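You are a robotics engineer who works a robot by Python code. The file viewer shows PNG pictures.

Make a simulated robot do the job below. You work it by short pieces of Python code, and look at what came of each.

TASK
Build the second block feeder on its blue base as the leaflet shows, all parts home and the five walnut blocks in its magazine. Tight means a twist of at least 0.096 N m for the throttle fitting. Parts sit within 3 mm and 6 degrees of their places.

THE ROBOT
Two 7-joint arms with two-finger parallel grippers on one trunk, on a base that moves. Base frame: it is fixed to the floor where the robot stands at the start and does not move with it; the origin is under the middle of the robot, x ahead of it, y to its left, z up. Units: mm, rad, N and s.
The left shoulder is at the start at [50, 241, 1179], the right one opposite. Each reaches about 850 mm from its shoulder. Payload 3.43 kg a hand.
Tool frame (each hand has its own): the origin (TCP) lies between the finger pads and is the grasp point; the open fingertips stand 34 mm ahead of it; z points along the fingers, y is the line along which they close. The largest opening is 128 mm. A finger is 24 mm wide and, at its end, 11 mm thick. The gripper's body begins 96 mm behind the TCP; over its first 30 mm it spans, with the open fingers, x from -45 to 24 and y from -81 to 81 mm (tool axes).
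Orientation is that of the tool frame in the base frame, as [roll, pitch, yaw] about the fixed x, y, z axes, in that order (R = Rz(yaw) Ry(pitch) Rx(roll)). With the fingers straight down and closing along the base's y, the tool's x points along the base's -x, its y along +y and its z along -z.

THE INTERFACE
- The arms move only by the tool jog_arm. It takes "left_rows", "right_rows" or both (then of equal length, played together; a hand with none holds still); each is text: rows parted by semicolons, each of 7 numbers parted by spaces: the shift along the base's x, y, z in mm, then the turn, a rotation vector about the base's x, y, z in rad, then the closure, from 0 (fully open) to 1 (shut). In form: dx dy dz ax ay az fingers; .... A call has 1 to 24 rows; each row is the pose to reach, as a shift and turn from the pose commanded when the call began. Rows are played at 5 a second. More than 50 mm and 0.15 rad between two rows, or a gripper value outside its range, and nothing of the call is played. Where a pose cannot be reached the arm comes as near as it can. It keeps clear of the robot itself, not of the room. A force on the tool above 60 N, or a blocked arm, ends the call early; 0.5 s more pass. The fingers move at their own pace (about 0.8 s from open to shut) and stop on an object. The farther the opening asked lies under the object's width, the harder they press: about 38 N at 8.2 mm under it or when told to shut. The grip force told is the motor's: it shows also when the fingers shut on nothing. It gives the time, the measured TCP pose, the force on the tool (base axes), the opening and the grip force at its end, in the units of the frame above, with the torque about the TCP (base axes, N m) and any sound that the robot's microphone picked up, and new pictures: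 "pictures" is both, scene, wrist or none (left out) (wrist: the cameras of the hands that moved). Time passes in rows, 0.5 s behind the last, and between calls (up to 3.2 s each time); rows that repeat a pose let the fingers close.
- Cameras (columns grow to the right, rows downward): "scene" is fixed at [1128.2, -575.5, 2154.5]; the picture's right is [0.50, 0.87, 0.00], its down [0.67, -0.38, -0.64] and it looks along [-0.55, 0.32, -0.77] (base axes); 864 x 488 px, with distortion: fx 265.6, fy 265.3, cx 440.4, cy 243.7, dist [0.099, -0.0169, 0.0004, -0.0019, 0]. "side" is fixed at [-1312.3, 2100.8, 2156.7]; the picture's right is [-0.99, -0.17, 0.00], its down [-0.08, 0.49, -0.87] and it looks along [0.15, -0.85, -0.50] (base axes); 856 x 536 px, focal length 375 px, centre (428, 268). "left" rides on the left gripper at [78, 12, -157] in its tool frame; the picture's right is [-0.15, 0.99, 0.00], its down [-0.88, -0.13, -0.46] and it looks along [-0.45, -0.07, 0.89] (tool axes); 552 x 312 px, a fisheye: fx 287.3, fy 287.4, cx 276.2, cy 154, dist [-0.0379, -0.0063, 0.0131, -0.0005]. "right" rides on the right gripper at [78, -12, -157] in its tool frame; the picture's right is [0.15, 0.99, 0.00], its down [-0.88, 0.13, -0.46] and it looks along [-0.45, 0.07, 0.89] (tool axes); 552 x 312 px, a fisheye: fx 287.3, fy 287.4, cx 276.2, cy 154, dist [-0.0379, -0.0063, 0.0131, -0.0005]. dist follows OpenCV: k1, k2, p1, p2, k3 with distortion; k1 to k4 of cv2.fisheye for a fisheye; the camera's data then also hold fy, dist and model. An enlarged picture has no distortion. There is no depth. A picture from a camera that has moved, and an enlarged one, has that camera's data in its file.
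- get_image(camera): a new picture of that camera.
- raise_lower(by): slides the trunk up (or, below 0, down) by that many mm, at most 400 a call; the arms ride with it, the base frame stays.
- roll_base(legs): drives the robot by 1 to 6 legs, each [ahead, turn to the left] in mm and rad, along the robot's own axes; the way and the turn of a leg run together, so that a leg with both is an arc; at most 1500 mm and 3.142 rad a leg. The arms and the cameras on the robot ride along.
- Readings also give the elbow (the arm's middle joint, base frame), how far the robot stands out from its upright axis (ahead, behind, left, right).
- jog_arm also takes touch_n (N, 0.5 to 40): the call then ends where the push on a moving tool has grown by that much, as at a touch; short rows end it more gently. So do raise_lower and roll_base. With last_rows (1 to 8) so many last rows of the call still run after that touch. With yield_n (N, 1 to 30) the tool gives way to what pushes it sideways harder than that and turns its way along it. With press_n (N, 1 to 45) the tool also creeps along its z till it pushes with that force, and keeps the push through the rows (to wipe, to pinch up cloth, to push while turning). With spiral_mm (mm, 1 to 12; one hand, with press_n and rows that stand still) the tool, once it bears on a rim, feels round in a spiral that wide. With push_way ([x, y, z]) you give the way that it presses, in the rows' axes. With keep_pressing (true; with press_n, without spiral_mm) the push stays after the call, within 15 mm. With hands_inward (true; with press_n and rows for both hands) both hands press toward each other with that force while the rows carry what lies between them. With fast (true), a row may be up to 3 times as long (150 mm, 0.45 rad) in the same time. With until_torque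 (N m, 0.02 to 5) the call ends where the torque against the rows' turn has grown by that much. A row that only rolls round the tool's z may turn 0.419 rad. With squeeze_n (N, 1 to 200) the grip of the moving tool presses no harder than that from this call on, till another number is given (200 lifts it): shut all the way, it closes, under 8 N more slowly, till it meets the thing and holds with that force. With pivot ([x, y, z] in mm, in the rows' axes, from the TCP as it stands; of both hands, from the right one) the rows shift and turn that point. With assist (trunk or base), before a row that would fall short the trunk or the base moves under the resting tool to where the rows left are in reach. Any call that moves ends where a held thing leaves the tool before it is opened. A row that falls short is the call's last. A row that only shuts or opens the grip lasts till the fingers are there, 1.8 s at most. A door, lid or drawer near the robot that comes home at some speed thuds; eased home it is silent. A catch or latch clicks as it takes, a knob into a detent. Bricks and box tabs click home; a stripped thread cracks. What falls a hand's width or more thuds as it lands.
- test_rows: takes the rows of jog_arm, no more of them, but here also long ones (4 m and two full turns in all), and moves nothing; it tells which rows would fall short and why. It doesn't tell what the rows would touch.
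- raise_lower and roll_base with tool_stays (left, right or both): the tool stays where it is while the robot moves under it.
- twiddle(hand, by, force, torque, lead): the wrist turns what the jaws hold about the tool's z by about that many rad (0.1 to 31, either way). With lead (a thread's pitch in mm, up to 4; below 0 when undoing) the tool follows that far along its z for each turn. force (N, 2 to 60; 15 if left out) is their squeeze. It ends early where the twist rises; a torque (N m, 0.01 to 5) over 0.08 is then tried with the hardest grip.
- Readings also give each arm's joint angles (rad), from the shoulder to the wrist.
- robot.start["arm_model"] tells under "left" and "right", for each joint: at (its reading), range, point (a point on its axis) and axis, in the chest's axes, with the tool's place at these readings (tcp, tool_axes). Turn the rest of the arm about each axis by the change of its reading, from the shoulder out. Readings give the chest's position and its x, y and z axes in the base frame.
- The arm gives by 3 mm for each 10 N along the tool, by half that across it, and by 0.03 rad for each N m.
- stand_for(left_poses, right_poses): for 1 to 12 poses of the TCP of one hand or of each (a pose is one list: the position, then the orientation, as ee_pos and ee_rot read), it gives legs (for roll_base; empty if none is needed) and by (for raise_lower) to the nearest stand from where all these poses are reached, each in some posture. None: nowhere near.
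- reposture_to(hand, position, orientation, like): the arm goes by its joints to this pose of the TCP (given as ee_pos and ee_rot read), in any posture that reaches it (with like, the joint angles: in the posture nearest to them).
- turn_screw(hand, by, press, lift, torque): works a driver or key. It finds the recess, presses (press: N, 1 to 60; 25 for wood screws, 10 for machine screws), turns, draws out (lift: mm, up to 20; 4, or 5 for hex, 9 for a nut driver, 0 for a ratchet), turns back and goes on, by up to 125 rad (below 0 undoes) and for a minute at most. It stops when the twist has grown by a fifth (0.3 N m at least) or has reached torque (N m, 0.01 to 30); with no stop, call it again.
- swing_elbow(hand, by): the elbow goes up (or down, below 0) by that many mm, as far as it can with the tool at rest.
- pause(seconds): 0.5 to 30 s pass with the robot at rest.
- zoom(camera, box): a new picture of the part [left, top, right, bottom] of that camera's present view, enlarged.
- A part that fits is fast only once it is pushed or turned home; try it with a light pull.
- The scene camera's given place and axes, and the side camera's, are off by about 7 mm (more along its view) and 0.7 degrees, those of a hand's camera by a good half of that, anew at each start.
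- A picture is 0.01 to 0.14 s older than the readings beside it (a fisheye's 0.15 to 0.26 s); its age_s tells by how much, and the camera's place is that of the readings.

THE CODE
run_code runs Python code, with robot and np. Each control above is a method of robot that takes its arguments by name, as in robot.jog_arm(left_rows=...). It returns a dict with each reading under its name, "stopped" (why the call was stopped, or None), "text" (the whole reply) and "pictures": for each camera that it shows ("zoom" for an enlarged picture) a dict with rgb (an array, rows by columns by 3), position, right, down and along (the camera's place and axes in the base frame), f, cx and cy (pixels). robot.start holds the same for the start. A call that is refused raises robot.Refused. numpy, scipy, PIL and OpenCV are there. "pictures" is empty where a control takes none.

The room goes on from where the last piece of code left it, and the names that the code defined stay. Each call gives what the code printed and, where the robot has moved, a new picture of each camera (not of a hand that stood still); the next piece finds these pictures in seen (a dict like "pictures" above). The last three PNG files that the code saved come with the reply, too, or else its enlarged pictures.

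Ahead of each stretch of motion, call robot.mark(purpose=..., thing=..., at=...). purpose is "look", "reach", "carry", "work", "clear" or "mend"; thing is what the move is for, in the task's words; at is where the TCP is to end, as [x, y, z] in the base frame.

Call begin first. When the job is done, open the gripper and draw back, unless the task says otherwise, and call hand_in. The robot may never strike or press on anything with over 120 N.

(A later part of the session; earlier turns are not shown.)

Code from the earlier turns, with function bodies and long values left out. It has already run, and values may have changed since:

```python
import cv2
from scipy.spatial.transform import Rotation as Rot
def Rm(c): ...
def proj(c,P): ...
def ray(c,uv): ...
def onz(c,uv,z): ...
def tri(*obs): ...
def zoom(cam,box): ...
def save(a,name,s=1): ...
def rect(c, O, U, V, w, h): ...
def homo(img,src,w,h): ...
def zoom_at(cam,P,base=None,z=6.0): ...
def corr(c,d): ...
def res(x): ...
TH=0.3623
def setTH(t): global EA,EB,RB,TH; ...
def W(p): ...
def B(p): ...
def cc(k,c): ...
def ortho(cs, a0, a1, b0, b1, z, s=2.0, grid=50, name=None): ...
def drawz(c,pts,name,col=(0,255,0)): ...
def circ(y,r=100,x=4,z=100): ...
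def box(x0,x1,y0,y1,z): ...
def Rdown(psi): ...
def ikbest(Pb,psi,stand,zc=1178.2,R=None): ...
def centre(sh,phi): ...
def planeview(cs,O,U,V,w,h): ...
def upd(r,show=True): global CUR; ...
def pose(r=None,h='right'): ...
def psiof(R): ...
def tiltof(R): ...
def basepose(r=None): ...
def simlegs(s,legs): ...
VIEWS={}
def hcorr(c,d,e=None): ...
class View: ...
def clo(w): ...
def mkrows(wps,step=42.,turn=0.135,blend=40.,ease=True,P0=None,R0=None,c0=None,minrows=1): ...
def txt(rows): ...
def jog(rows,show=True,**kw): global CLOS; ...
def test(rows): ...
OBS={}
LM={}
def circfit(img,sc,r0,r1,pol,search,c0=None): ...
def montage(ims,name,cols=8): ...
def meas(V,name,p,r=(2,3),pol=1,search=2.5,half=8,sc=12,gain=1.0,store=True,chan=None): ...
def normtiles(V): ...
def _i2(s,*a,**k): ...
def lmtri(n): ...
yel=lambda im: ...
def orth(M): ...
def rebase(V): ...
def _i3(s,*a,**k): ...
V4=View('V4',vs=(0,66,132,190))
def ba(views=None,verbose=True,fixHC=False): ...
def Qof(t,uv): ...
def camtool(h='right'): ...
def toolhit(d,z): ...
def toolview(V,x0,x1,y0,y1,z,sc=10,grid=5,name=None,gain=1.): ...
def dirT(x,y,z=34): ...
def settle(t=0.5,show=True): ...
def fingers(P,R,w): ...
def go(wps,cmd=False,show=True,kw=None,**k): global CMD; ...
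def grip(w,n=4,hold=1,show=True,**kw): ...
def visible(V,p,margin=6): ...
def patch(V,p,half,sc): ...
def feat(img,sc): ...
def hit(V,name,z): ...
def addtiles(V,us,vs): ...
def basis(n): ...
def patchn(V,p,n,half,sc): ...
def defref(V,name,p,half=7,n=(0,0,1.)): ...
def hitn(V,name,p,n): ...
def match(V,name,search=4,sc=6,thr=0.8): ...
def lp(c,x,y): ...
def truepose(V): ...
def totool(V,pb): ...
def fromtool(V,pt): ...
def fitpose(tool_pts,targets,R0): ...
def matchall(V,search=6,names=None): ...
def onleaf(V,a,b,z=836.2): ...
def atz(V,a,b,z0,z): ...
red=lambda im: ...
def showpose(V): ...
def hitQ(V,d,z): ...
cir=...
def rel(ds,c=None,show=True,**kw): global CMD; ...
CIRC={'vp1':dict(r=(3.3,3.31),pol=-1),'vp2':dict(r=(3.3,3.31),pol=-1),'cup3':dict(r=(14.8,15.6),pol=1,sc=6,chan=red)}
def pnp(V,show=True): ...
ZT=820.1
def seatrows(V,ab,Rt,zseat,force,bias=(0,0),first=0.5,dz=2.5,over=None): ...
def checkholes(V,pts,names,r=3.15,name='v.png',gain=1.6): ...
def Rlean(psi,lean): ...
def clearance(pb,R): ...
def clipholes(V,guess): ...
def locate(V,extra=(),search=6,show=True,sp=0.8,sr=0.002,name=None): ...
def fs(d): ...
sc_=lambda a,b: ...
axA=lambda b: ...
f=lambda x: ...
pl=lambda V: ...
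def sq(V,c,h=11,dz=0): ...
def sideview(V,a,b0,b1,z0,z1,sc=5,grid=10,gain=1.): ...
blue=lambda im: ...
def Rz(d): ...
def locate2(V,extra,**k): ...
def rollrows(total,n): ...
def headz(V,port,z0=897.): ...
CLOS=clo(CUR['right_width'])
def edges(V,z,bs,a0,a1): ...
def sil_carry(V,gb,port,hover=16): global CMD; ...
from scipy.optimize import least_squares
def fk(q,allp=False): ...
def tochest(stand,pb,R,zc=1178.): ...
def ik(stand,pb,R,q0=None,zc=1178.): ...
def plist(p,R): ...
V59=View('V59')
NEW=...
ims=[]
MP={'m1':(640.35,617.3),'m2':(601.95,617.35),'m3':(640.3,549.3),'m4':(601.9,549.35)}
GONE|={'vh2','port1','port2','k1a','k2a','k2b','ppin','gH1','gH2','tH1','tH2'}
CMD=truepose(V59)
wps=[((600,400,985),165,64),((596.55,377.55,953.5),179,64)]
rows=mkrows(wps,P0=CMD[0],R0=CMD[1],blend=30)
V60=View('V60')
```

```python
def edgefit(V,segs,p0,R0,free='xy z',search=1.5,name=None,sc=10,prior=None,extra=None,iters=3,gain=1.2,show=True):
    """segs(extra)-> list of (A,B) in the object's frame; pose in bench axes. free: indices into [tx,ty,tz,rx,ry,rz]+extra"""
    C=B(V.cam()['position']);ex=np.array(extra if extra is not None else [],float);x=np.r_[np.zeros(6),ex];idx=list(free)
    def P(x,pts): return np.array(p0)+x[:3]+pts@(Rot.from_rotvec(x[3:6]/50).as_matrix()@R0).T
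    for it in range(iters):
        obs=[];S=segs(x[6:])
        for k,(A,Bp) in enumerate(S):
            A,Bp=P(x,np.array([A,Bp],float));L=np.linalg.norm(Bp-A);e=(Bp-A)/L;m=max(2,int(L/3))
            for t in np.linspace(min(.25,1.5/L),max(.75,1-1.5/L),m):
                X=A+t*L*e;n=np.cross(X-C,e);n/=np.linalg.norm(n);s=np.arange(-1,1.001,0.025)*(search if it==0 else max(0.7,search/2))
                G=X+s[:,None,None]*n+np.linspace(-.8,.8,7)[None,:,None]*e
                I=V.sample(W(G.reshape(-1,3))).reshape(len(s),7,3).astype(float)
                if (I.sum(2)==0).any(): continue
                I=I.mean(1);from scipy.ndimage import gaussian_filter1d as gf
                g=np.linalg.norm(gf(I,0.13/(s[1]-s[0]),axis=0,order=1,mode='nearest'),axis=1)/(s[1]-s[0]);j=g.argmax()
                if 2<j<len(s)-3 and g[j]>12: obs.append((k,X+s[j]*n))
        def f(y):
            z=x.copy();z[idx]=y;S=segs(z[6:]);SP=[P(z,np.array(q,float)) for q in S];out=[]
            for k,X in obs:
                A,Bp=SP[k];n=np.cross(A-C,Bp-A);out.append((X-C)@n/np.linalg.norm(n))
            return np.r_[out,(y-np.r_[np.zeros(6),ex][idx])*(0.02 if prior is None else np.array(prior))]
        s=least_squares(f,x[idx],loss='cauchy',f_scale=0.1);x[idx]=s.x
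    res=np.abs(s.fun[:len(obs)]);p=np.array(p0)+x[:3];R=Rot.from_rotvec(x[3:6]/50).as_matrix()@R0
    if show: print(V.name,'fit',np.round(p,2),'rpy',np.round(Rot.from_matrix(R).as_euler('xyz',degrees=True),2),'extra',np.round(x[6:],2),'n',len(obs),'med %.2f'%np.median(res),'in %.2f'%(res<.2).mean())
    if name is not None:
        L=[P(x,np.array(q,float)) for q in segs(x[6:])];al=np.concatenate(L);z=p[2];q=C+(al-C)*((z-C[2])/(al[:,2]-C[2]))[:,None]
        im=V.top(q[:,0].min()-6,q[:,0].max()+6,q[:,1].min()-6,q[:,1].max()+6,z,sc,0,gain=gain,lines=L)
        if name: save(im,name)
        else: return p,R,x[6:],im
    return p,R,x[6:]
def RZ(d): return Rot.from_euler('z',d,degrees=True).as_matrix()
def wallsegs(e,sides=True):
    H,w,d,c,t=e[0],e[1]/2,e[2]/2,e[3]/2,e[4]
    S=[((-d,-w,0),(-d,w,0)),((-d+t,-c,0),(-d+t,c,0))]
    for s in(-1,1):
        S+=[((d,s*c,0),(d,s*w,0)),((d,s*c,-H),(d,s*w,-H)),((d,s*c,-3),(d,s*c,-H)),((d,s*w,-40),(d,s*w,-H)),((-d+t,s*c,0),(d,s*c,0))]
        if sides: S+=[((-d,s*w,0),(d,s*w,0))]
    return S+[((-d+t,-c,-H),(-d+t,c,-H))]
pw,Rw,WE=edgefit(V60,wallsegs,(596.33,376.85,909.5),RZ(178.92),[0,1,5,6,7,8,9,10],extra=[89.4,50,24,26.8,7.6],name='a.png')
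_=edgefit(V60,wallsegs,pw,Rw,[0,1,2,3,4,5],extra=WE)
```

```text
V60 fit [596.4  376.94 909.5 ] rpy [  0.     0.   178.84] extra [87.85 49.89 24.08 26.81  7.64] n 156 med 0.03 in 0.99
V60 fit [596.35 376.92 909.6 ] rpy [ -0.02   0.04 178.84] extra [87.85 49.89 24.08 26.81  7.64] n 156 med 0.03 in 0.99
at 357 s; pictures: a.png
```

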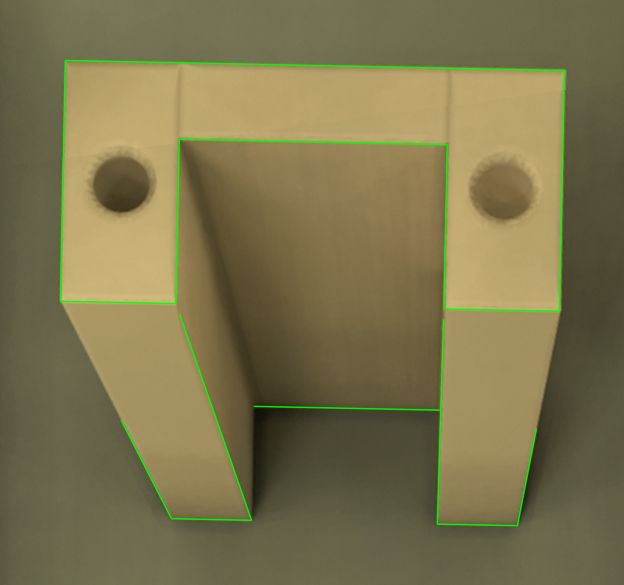

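```python
CMD=truepose(V60)
r=go([((596.5,377.45,945),178.84,64),((596.5,377.45,908.5),178.84,64)],cmd=True,step=12,blend=3,kw=dict(touch_n=4))
if not r['stopped']:
    grip(38,n=2,hold=2)
    GONE|={'w1a','w1b'}
    V61=View('V61')
    locate(V61,['scD','nut','m3','m4'],name=None);showpose(V61)
    pw,Rw,_=edgefit(V61,lambda e:wallsegs(WE,False),pw,Rw,[0,1,2,3,4,5],name='a.png')
```

```text
t=359.4 stop=None TCP(b)=[598.01 376.92 909.7 ] psi=178.58 tilt=[-0.17 -0.09] F(b)=[0.3 0.5 0.4] T(b)=[ 0.02 -0.03  0.01] w=64.5 g=0.1
   q [ 1.39  0.6  -1.48  2.13 -1.7   1.63 -1.04] elbow [ 725.  106. 1126.] chest [ 248.4  278.6 1174.4]
   > right joints allow a turn about the tool's z of: [4.014, -1.92]
t=361.0 stop=None TCP(b)=[598.01 376.92 909.7 ] psi=178.58 tilt=[-0.17 -0.09] F(b)=[-0.5 -0.2  0.4] T(b)=[-0.01 -0.02 -0.02] w=49.6 g=38.3
   q [ 1.39  0.6  -1.48  2.13 -1.7   1.63 -1.04] elbow [ 725.  107. 1129.] chest [ 248.4  278.6 1174.4]
   > right joints allow a turn about the tool's z of: [4.014, -1.92]
  res {'tF': 0.06, 'tE': 0.02, 'tD': 0.1, 'tR': 0.11, 't2': 0.1, 'sf': 0.07, 'tFb': 0.05, 'scD': 0.12, 'nut': 0.05, 'm3': 0.11, 'm4': 0.11}
V61 true [597.304 377.696 908.502] psi 178.61 tilt [-0.156 -0.086] read [598.01  376.918 909.7  ]
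V61 true [597.304 377.696 908.502] psi 178.61 tilt [-0.156 -0.086] read [598.01  376.918 909.7  ]
V61 fit [596.63 377.34 909.48] rpy [ -0.    -0.17 178.48] extra [] n 140 med 0.04 in 0.96
at 361 s; pictures: scene, right, side, a.png
```

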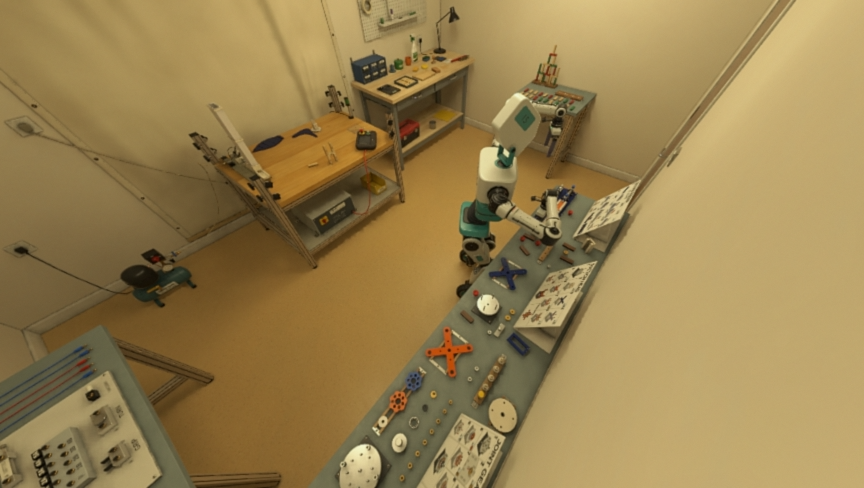

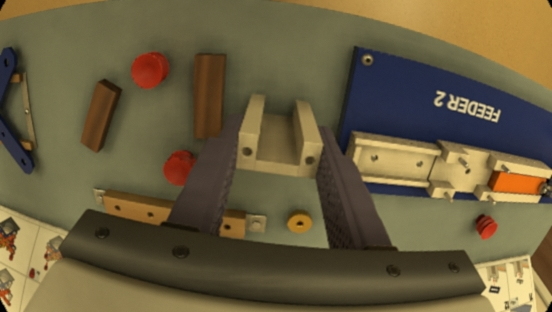

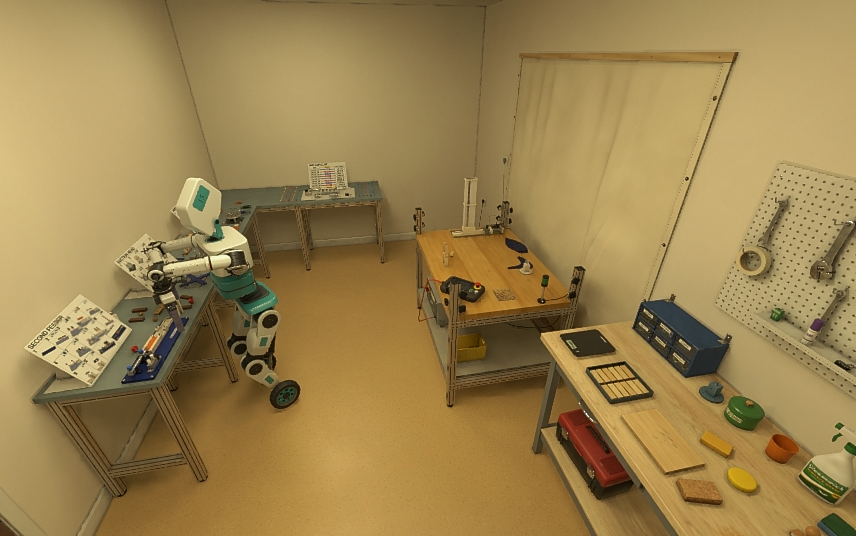

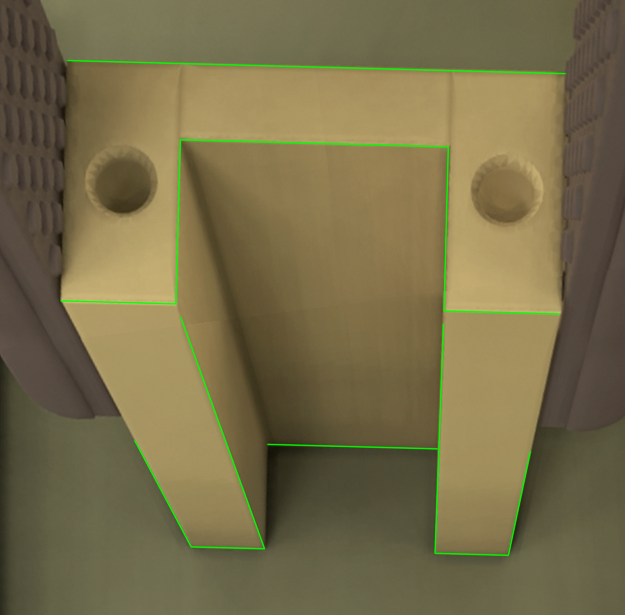

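```python
def edgeobs(V,A,Bp,search=1.5):
    from scipy.ndimage import gaussian_filter1d as gf
    C=B(V.cam()['position']);A=np.array(A,float);Bp=np.array(Bp,float);L=np.linalg.norm(Bp-A);e=(Bp-A)/L;out=[]
    for t in np.linspace(.15,.85,9):
        X=A+t*L*e;n=np.cross(X-C,e);n/=np.linalg.norm(n);s=np.arange(-1,1.001,0.02)*search
        G=X+s[:,None,None]*n+np.linspace(-.8,.8,7)[None,:,None]*e
        I=V.sample(W(G.reshape(-1,3))).reshape(len(s),7,3).astype(float)
        if (I.sum(2)==0).any(): continue
        g=np.linalg.norm(gf(I.mean(1),0.15/(s[1]-s[0]),axis=0,order=1,mode='nearest'),axis=1);out.append(s[g.argmax()])
    return (np.median(out),np.std(out),n,(A+Bp)/2) if out else None
p60=np.array([596.4,376.94,909.5]);R60=RZ(178.84);O=lambda x,y,z:p60+R60@np.array([x,y,z])
for nm,A,Bp in [('back bottom',O(-12.04,-20,-87.85),O(-12.04,20,-87.85)),('back top',O(-12.04,-20,0),O(-12.04,20,0)),('front bottom',O(12.04,14,-87.85),O(12.04,24,-87.85)),('side+b bottom',O(-10,-24.95,-87.85),O(10,-24.95,-87.85)),('side+b top',O(-10,-24.95,0),O(10,-24.95,0))]:
    for k in ['V1','V2','V28','V53','V54','V59','V60','V35','V15']:
        o=edgeobs(VIEWS[k],A,Bp)
        if o and o[1]<0.2: print(nm,k,'off %.2f sd %.2f'%o[:2],'n',np.round(o[2],2))
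ims=[]
for y in(-19.2,19.2):
    q,im=meas(V61,'x',pw+Rw@[0,y,0],r=(3.4,3.9),pol=0,search=1,half=6,sc=24,store=False);ims.append(im);print(Rw.T@(q-pw))
montage(ims,'v.png')
```

```text
back bottom V28 off -1.32 sd 0.02 n [-0.81  0.02  0.58]
back bottom V53 off -0.72 sd 0.11 n [-0.91  0.02  0.4 ]
back bottom V59 off -0.12 sd 0.03 n [-1.    0.02  0.06]
back bottom V35 off -0.42 sd 0.00 n [-0.99  0.02  0.16]
back bottom V15 off -0.84 sd 0.03 n [-0.91  0.02  0.42]
back top V1 off -0.36 sd 0.05 n [-0.9   0.02 -0.44]
back top V2 off -0.18 sd 0.02 n [-1.    0.02 -0.06]
back top V28 off 0.21 sd 0.03 n [-0.71  0.01  0.7 ]
back top V53 off 0.66 sd 0.06 n [-0.82  0.02  0.58]
back top V54 off 0.78 sd 0.05 n [-0.76  0.02  0.66]
back top V60 off 0.00 sd 0.03 n [-0.9   0.02 -0.43]
back top V35 off 0.18 sd 0.05 n [-0.97  0.02  0.25]
back top V15 off 0.27 sd 0.03 n [-0.8   0.02  0.61]
front bottom V1 off -0.24 sd 0.04 n [-0.94  0.02 -0.34]
front bottom V60 off -0.06 sd 0.03 n [-0.97  0.02 -0.24]
side+b bottom V2 off 0.00 sd 0.02 n [ 0.02  1.   -0.07]
side+b bottom V59 off 1.14 sd 0.17 n [ 0.02  0.85 -0.53]
side+b top V1 off 0.03 sd 0.02 n [ 0.02  0.92 -0.38]
side+b top V2 off 0.03 sd 0.01 n [ 0.02  1.   -0.09]
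side+b top V53 off 0.18 sd 0.02 n [0.02 0.98 0.18]
side+b top V54 off -0.60 sd 0.02 n [0.02 0.98 0.21]
side+b top V59 off 0.21 sd 0.02 n [ 0.02  0.76 -0.65]
side+b top V60 off 0.00 sd 0.02 n [0.02 0.98 0.19]
side+b top V35 off 0.12 sd 0.01 n [0.02 0.88 0.47]
side+b top V15 off 0.21 sd 0.01 n [ 0.02  0.77 -0.64]
[ -0.33  -19.031   0.001]
[-0.255 19.108  0.001]
at 361 s; pictures: v.png
```

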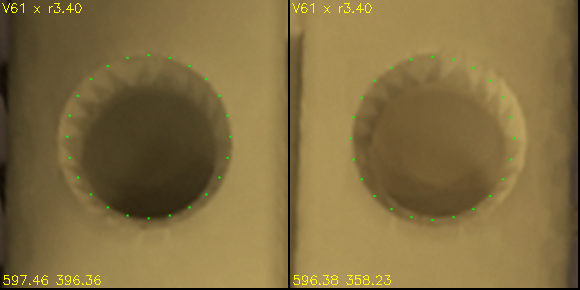

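```python
WE[0]=89.5
pw,Rw,_=edgefit(V61,lambda e:wallsegs(WE,False),(pw[0],pw[1],909.6),Rw,[0,1,3,4,5])
Pg,Rg=truepose(V61);gw=[totool(V61,pw+Rw@[0,y,-89.5]) for y in(-19.2,19.2)];print(gw)
RB=Rot.from_euler('z',TH).as_matrix()
def inhand(V,p,R): P,Rr=truepose(V);return totool(V,p),Rr.T@RB@R
def outhand(V,h): P,Rr=truepose(V);return fromtool(V,h[0]),RB.T@Rr@h[1]
HW=inhand(V61,pw,Rw)
ab,Rt=fitpose(gw,[MP['m3'],MP['m4']],Rg);zs=B(Pg)[2]+862.8-ZT;print(ab,psiof(Rt),zs)
CMD=(Pg,Rg);p=B(Pg)
wps=[((p[0],p[1],960),None,None),((606,440,990),Rot.from_euler('z',-35,degrees=True).as_matrix()@Rg,None),((ab[0],ab[1]-4,990),Rt,None),((*ab,zs+19),Rt,None)]
rows=mkrows(wps,P0=Pg,R0=Rg,blend=[25,30,12]);test(rows);print(np.round(B(rows[:,:3]+Pg)))
```

```text
V61 fit [596.54 377.37 909.6 ] rpy [ -0.05   0.15 178.72] extra [] n 142 med 0.06 in 0.97
[array([ 0.326, 19.073, 88.355]), array([  0.249, -19.326,  88.451])]
[621.364 548.799] 89.80953631419958 951.2017913810408
14 every row is in reach
[[597. 378. 929.]
 [599. 387. 961.]
 [601. 401. 971.]
 [602. 414. 978.]
 [604. 428. 983.]
 [606. 443. 987.]
 [609. 457. 989.]
 [611. 472. 990.]
 [613. 487. 990.]
 [615. 502. 990.]
 [617. 517. 990.]
 [619. 532. 990.]
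 [621. 545. 985.]
 [621. 549. 970.]]
at 361 s; pictures: scene, side
```

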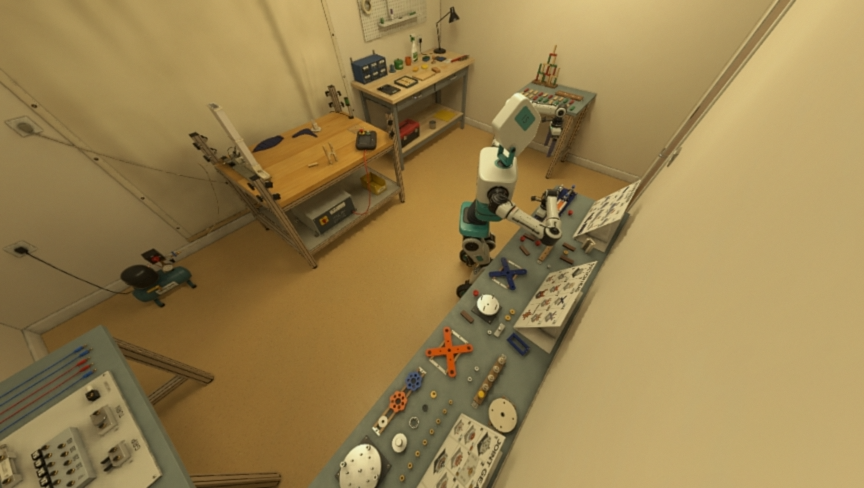

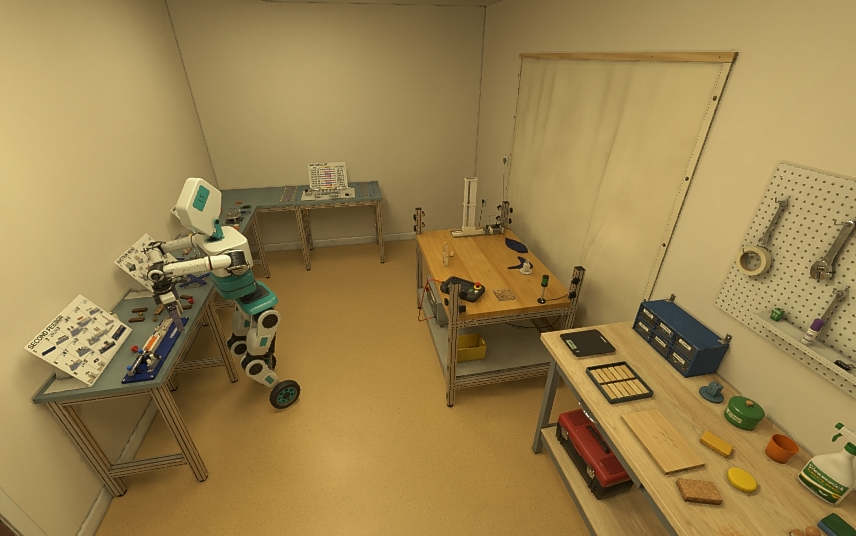

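```python
robot.mark(purpose='carry',thing='magazine wall',at=list(map(float,W((*ab,zs+19)))))
r=go(wps,cmd=True,blend=[25,30,12])
settle()
V62=View('V62')
locate(V62,['m1','m2','cup3'],name=None);showpose(V62)
p,R=outhand(V62,HW)
p,R,_=edgefit(V62,lambda e:wallsegs(WE,False),p,R,[0,1,2,3,4,5],prior=[.02,.02,.5,.02,.02,.02],name='a2.png')
hb=[p+R@[0,y,-89.5] for y in(-19.2,19.2)];print(hb,[totool(V62,h) for h in hb])
V62.top(585,660,535,630,876.6,10,10,name='a.png',gain=1.2,lines=[cir(MP[k],1.3,876.6) for k in MP]+[cir(h,2.6,h[2]) for h in hb])
```

```text
t=364.2 stop=None TCP(b)=[621.87 546.79 969.1 ] psi=89.77 tilt=[-0.03  0.57] F(b)=[-0.   0.2 -0.4] T(b)=[ 0.01  0.02 -0.01] w=49.6 g=38.4
   q [ 1.55  0.11 -1.44  1.42 -1.62  1.68  0.29] elbow [ 693.  254. 1170.] chest [ 248.5  278.6 1174.4]
   > right joints allow a turn about the tool's z of: [2.793, -3.142]
t=364.7 stop=None TCP(b)=[621.95 546.44 969.3 ] psi=89.94 tilt=[-0.03  0.57] F(b)=[ 0.2  0.  -0.1] T(b)=[ 0.01 -0.01  0.02] w=49.6 g=37.5
   q [ 1.55  0.11 -1.44  1.42 -1.62  1.68  0.29] elbow [ 693.  254. 1170.] chest [ 248.4  278.7 1174.4]
  dropped m1 1.46
  res {'tF': 0.08, 'tE': 0.07, 'tD': 0.07, 'tR': 0.04, 't2': 0.06, 'fa': 0.0, 'fb': 0.03, 'fc': 0.03, 'fd': 0.02, 'fe': 0.05, 'tFb': 0.09, 'fg': 0.03, 'fi': 0.06, 'm2': 0.15}
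V62 true [622.381 547.79  969.327] psi 89.87 tilt [-0.018  0.595] read [621.946 546.439 969.3  ]
V62 true [622.381 547.79  969.327] psi 89.87 tilt [-0.018  0.595] read [621.946 546.439 969.3  ]
V62 fit [621.89 548.7  970.85] rpy [-0.17 -0.35 89.86] extra [] n 142 med 0.02 in 0.97
[array([641.359, 549.193, 881.407]), array([602.959, 549.29 , 881.292])] [array([ 0.533, 19.004, 87.923]), array([  0.541, -19.395,  88.052])]
at 365 s; pictures: scene, right, side, a2.png, a.png
```

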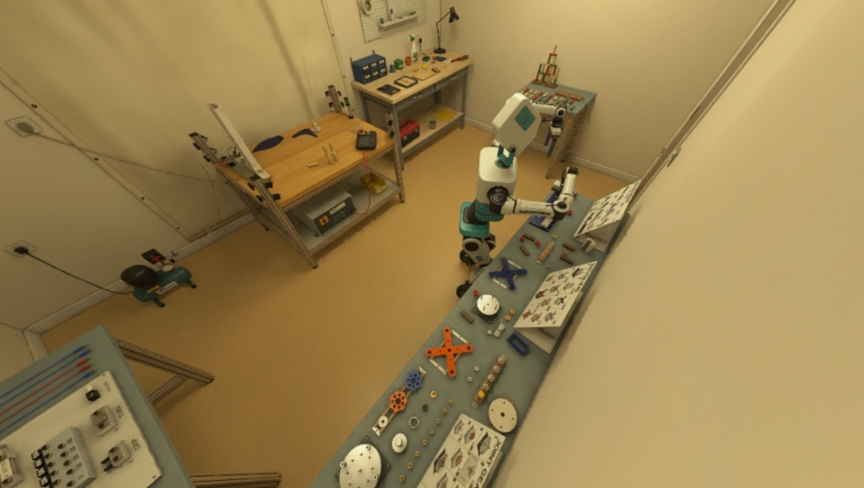

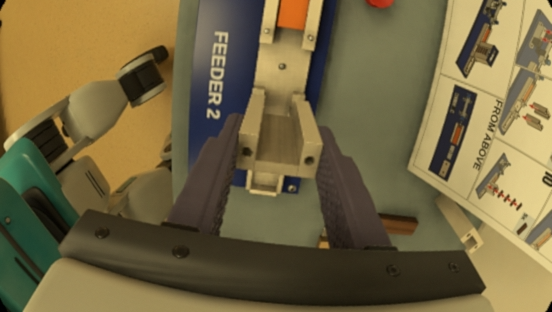

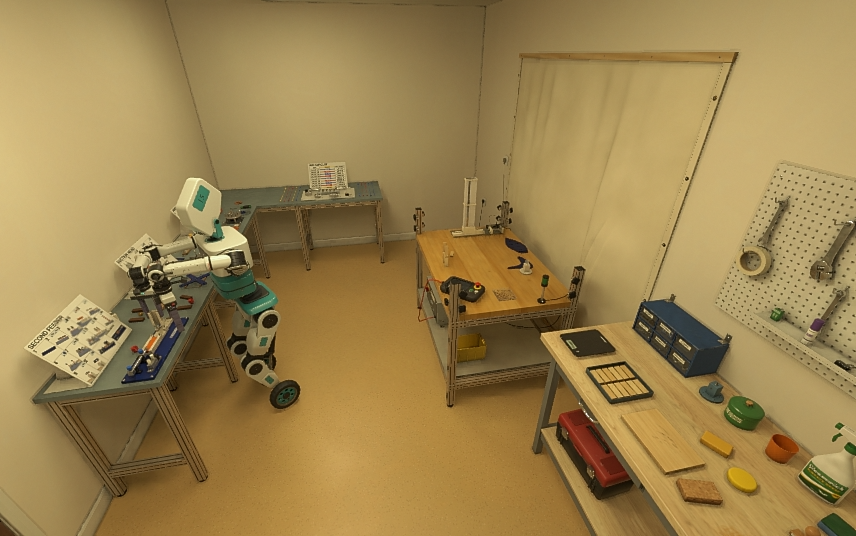

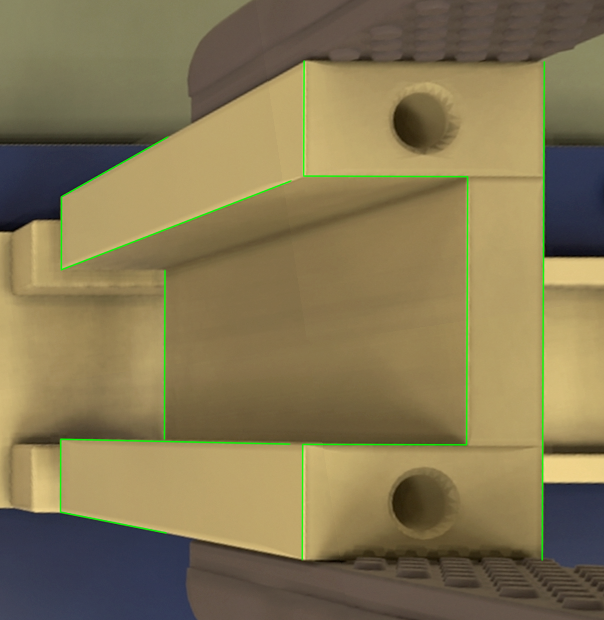

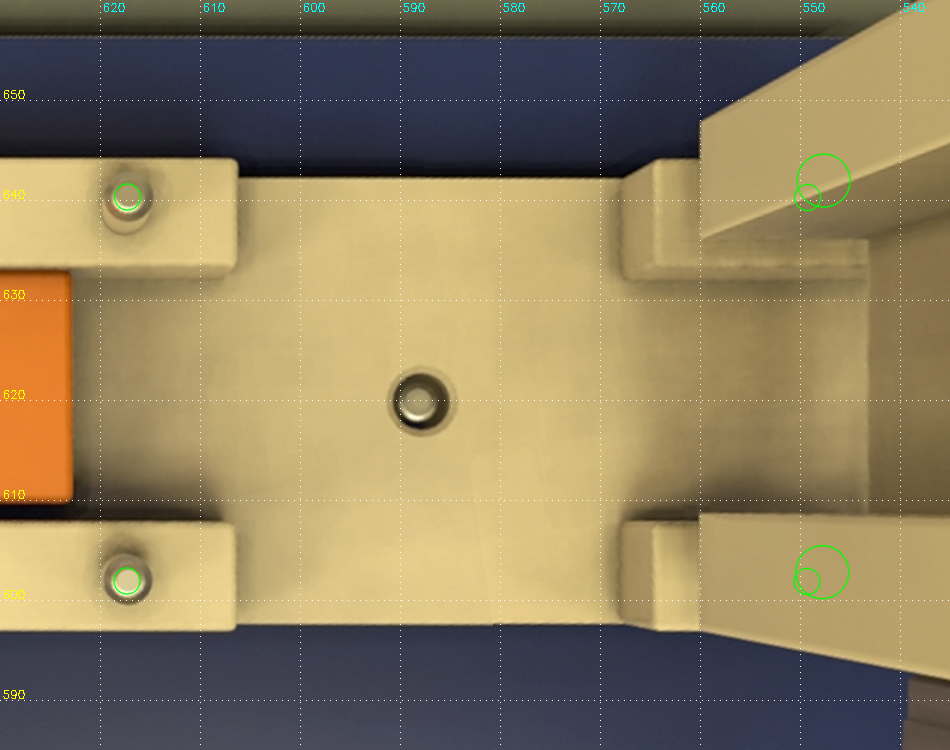

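```python
gw=[np.array([0.42,19.02,88.3]),np.array([0.42,-19.38,88.3])]
ab,Rt=fitpose(gw,[MP['m3'],MP['m4']],Rg)
robot.mark(purpose='work',thing='magazine wall',at=list(map(float,W((*ab,zs)))))
r=jog(seatrows(V62,ab,Rt,zs,20),touch_n=20)
```

```text
correct [-0.96  0.88] turn [-0.44  0.07  0.06] to go 18.1
t=368.2 stop=stopped in row 14 (right hand): the force on the tool changed by as much as was asked; the commanded pose now lies on the row's line, as far along as the tool got TCP(b)=[621.42 548.99 951.1 ] psi=89.94 tilt=[-0.09  0.  ] F(b)=[ 0.8 -1.5  2.3] T(b)=[-0.02  0.02 -0.03] w=49.6 g=38.4
   q [ 1.52  0.1  -1.46  1.4  -1.64  1.66  0.29] elbow [ 687.  256. 1162.] chest [ 248.4  278.3 1174.2]
   > right joints allow a turn about the tool's z of: [2.793, -3.142]
   > stopped in row 14 (right hand): the force on the tool changed by as much as was asked; the commanded pose now lies on the row's line, as far along as the tool got
at 368 s; pictures: scene, right, side
```

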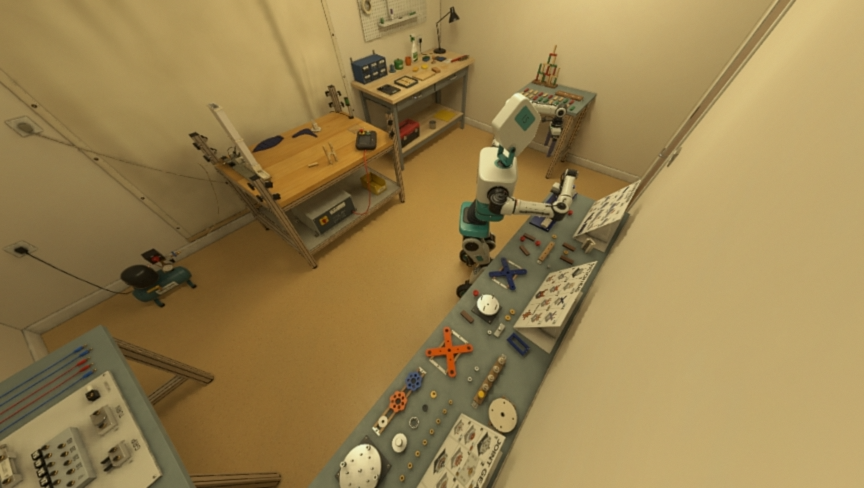

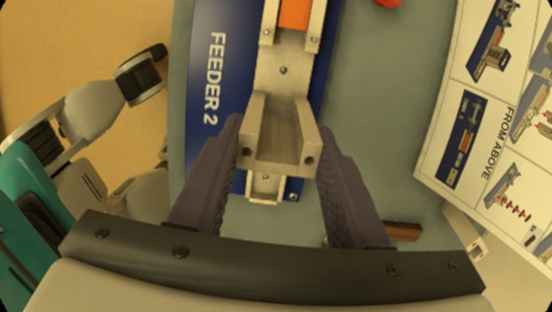

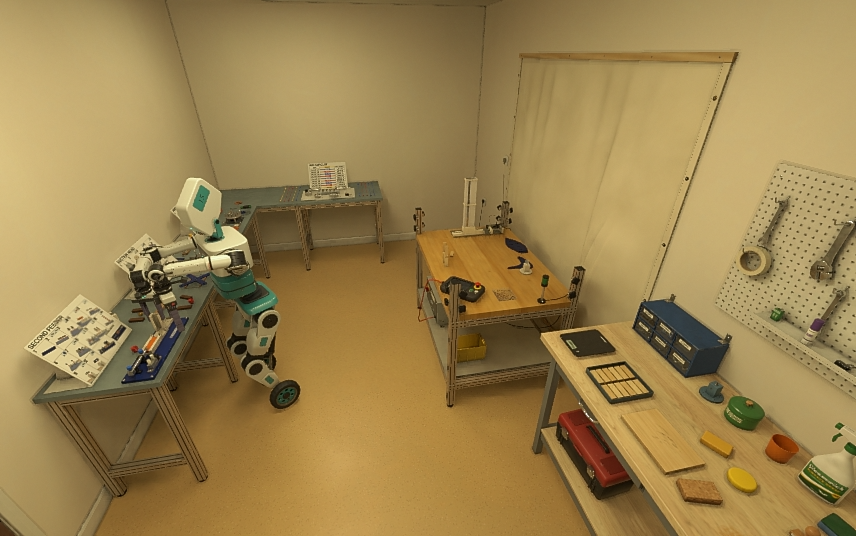

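```python
V63=View('V63')
GONE|={'m3','m4'}
locate(V63,['m2','cup3'],name=None);showpose(V63)
p,R=outhand(V63,HW)
p,R,_=edgefit(V63,lambda e:wallsegs(WE,False),p,R,[0,1,2,3,4,5],prior=[.02,.02,.1,.02,.02,.02],name='a2.png')
print([p+R@[0,y,-89.5] for y in(-19.2,19.2)])
im=sideview(V63,608,530,580,840,900,1)
# the plane of the flange ends, b = 561.3, seen from the camera
def frontview(V,b,a0,a1,z0,z1,sc=10,grid=5,gain=1.):
    w=int((a1-a0)*sc);h=int((z1-z0)*sc);ii,jj=np.meshgrid(np.arange(w),np.arange(h))
    out=np.ascontiguousarray(V.sample(W(np.c_[a0+ii.ravel()/sc,np.full(w*h,b),z1-jj.ravel()/sc])).reshape(h,w,3))
    if gain!=1: out=(255*(out/255.)**(1/gain)).astype(np.uint8)
    for z in np.arange(np.ceil(z0/grid)*grid,z1,grid):
        y=int(round((z1-z)*sc))
        if y<h: out[y,::12]=255;cv2.putText(out,'%g'%z,(2,y-2),0,0.38,(255,255,0),1)
    for a in np.arange(np.ceil(a0/grid)*grid,a1,grid):
        x=int(round((a-a0)*sc))
        if x<w: out[::12,x]=255;cv2.putText(out,'%g'%a,(x+2,11),0,0.38,(0,255,255),1)
    return out
save(frontview(V63,561.3,588,655,835,885,14),'a.png')
V63.top(590,652,540,575,862.8,20,5,name='a3.png')
```

```text
res {'tF': 0.09, 'tE': 0.06, 'tD': 0.06, 'tR': 0.06, 't2': 0.13, 'fa': 0.08, 'fb': 0.02, 'fc': 0.04, 'fd': 0.04, 'fe': 0.05, 'tFb': 0.1, 'fg': 0.06, 'fi': 0.02, 'm2': 0.2}
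V63 true [621.881 549.147 951.108] psi 89.89 tilt [-0.092 -0.122] read [621.417 548.992 951.1  ]
V63 true [621.881 549.147 951.108] psi 89.89 tilt [-0.092 -0.122] read [621.417 548.992 951.1  ]
V63 fit [621.37 550.21 952.84] rpy [-0.13  0.51 89.88] extra [] n 142 med 0.04 in 0.94
[array([640.766, 549.37 , 863.388]), array([602.367, 549.449, 863.303])]
at 368 s; pictures: a2.png, a.png, a3.png
```

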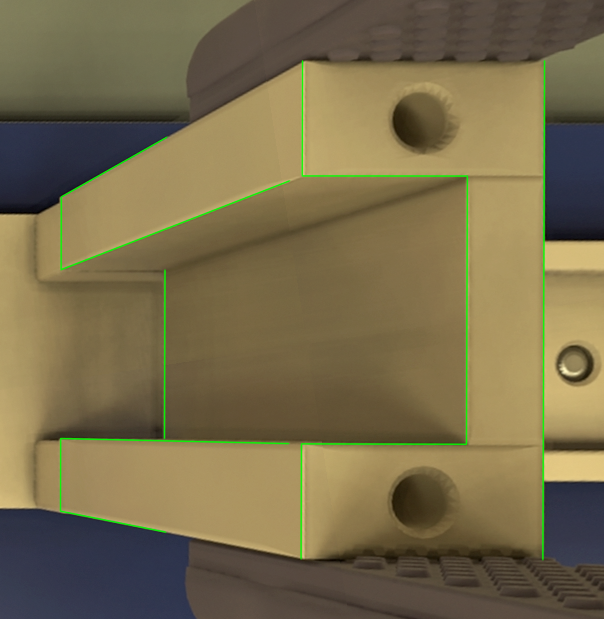

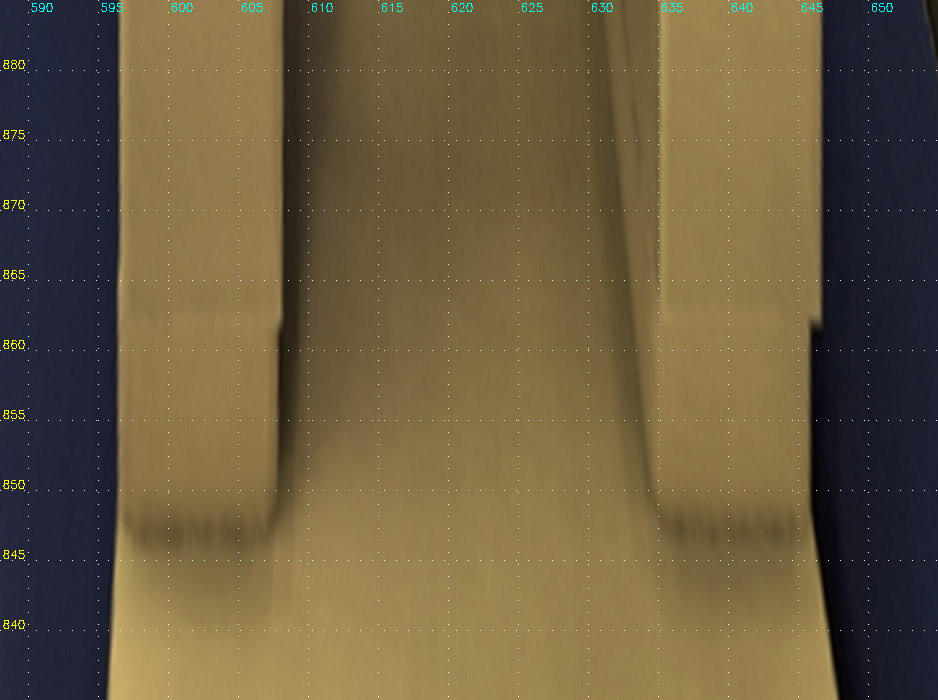

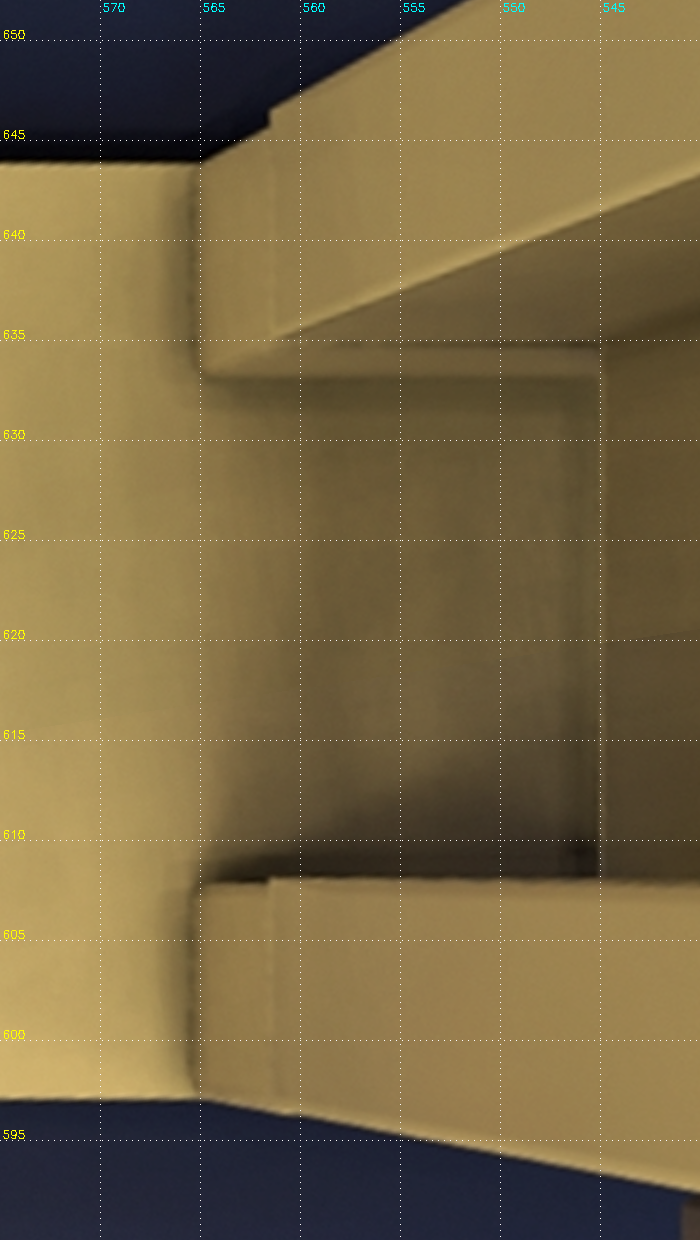

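```python
r=jog([[*W([-0.4,0,-2.5*k]),0,0,0,CLOS] for k in range(1,9)],touch_n=33)
```

```text
t=370.4 stop=stopped in row 8 (right hand): the force on the tool changed by as much as was asked; the commanded pose now lies on the row's line, as far along as the tool got TCP(b)=[621.25 548.84 950.9 ] psi=89.82 tilt=[-0.03  0.  ] F(b)=[-0.3 -0.6  4. ] T(b)=[ 0.03 -0.1  -0.01] w=49.6 g=38.6
   q [ 1.52  0.1  -1.46  1.4  -1.64  1.66  0.29] elbow [ 689.  254. 1161.] chest [ 248.2  278.2 1174.1]
   > right joints allow a turn about the tool's z of: [2.793, -3.142]
   > stopped in row 8 (right hand): the force on the tool changed by as much as was asked; the commanded pose now lies on the row's line, as far along as the tool got
at 370 s; pictures: scene, side
```

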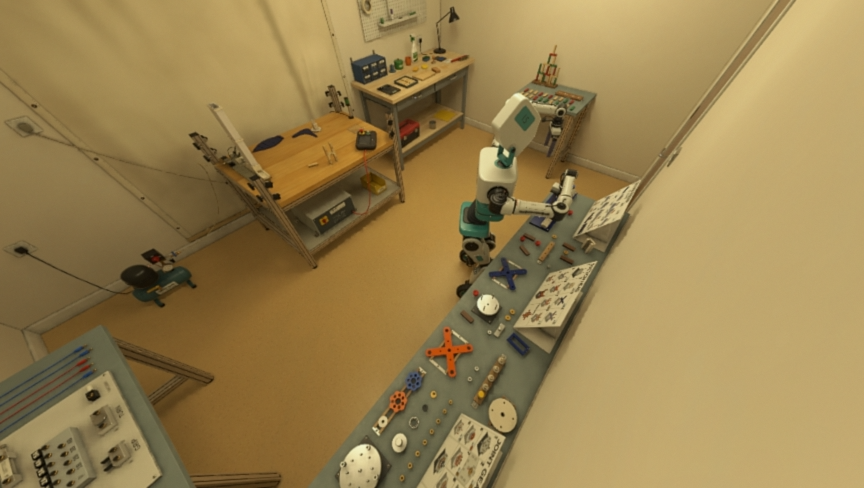

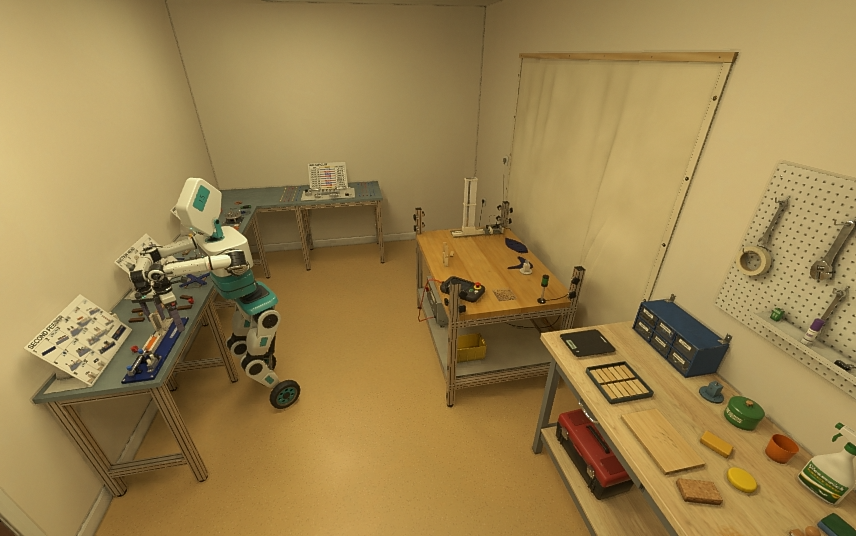

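```python
def topsegs(e=None):
    w,d,c,t=24.95,12.04,13.4,7.64
    P=[(-d,-w),(-d,w),(d,w),(d,c),(-d+t,c),(-d+t,-c),(d,-c),(d,-w),(-d,-w)]
    return [((*P[i],0),(*P[i+1],0)) for i in range(8)]
ims=[]
for V in (V4,V59,V62):
    p2,R2,_,im=edgefit(V,topsegs,(899,432.1,909.6),RZ(-124),[0,1,5],name='',search=2.5);ims.append(im)
montage(ims,'a.png')
p2,R2,_=edgefit(V59,topsegs,(899,432.1,909.6),RZ(-124),[0,1,5],search=2.5)
def w2grasp(p2,R2,lean=-25,u=7):
    psi=np.degrees(np.arctan2(R2[1,0],R2[0,0]))+180;R=Rlean(psi,lean)
    return np.array([*(p2[:2]+u*R2[:2,0]),908.5])+0.5*B(R[:,1]),R
g2,Rg2=w2grasp(p2,R2);h2=g2-45*B(Rg2[:,2]);print(g2,h2,clearance(g2,Rg2),clearance(h2,Rg2))
CMD=pose();p=B(CMD[0])
wps=[((p[0],p[1],1005),None,64),((800,425,1005),Rlean(62,-21),64),(g2-75*B(Rg2[:,2]),Rg2,64),(h2,Rg2,64)]
rows=mkrows(wps,P0=CMD[0],R0=CMD[1],blend=[15,60,20],c0=clo(64));test(rows)
for x in rows: print(np.round(B(x[:3]+CMD[0])),clearance(B(x[:3]+CMD[0]),Rot.from_rotvec(x[3:6]).as_matrix()@CMD[1]))
```

```text
V4 fit [899.4  432.54 909.6 ] rpy [   0.      0.   -123.95] extra [] n 56 med 0.05 in 0.80
V59 fit [899.34 432.28 909.6 ] rpy [   0.      0.   -124.09] extra [] n 56 med 0.03 in 0.71
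V62 fit [899.69 431.89 909.6 ] rpy [   0.      0.   -124.26] extra [] n 56 med 0.06 in 0.73
V59 fit [899.34 432.28 909.6 ] rpy [   0.      0.   -124.09] extra [] n 56 med 0.03 in 0.71
[895.834 426.199 908.5  ] [885.174 410.449 949.284] (30.6, 59.6) (46.9, 70.3)
11 every row is in reach
[621. 549. 970.] (204.7, 309.6)
[ 630.  543. 1005.] (214.9, 301.1)
[ 662.  521. 1005.] (189.6, 269.4)
[ 694.  498. 1005.] (164.5, 238.9)
[ 726.  476. 1005.] (140.0, 209.5)
[ 758.  454. 1005.] (116.0, 181.2)
[ 791.  434. 1002.] (92.2, 152.7)
[826. 417. 995.] (94.9, 122.9)
[861. 405. 983.] (83.4, 92.1)
[882. 405. 963.] (56.9, 73.9)
[885. 410. 949.] (46.9, 70.3)
at 370 s; pictures: scene, side, a.png
```

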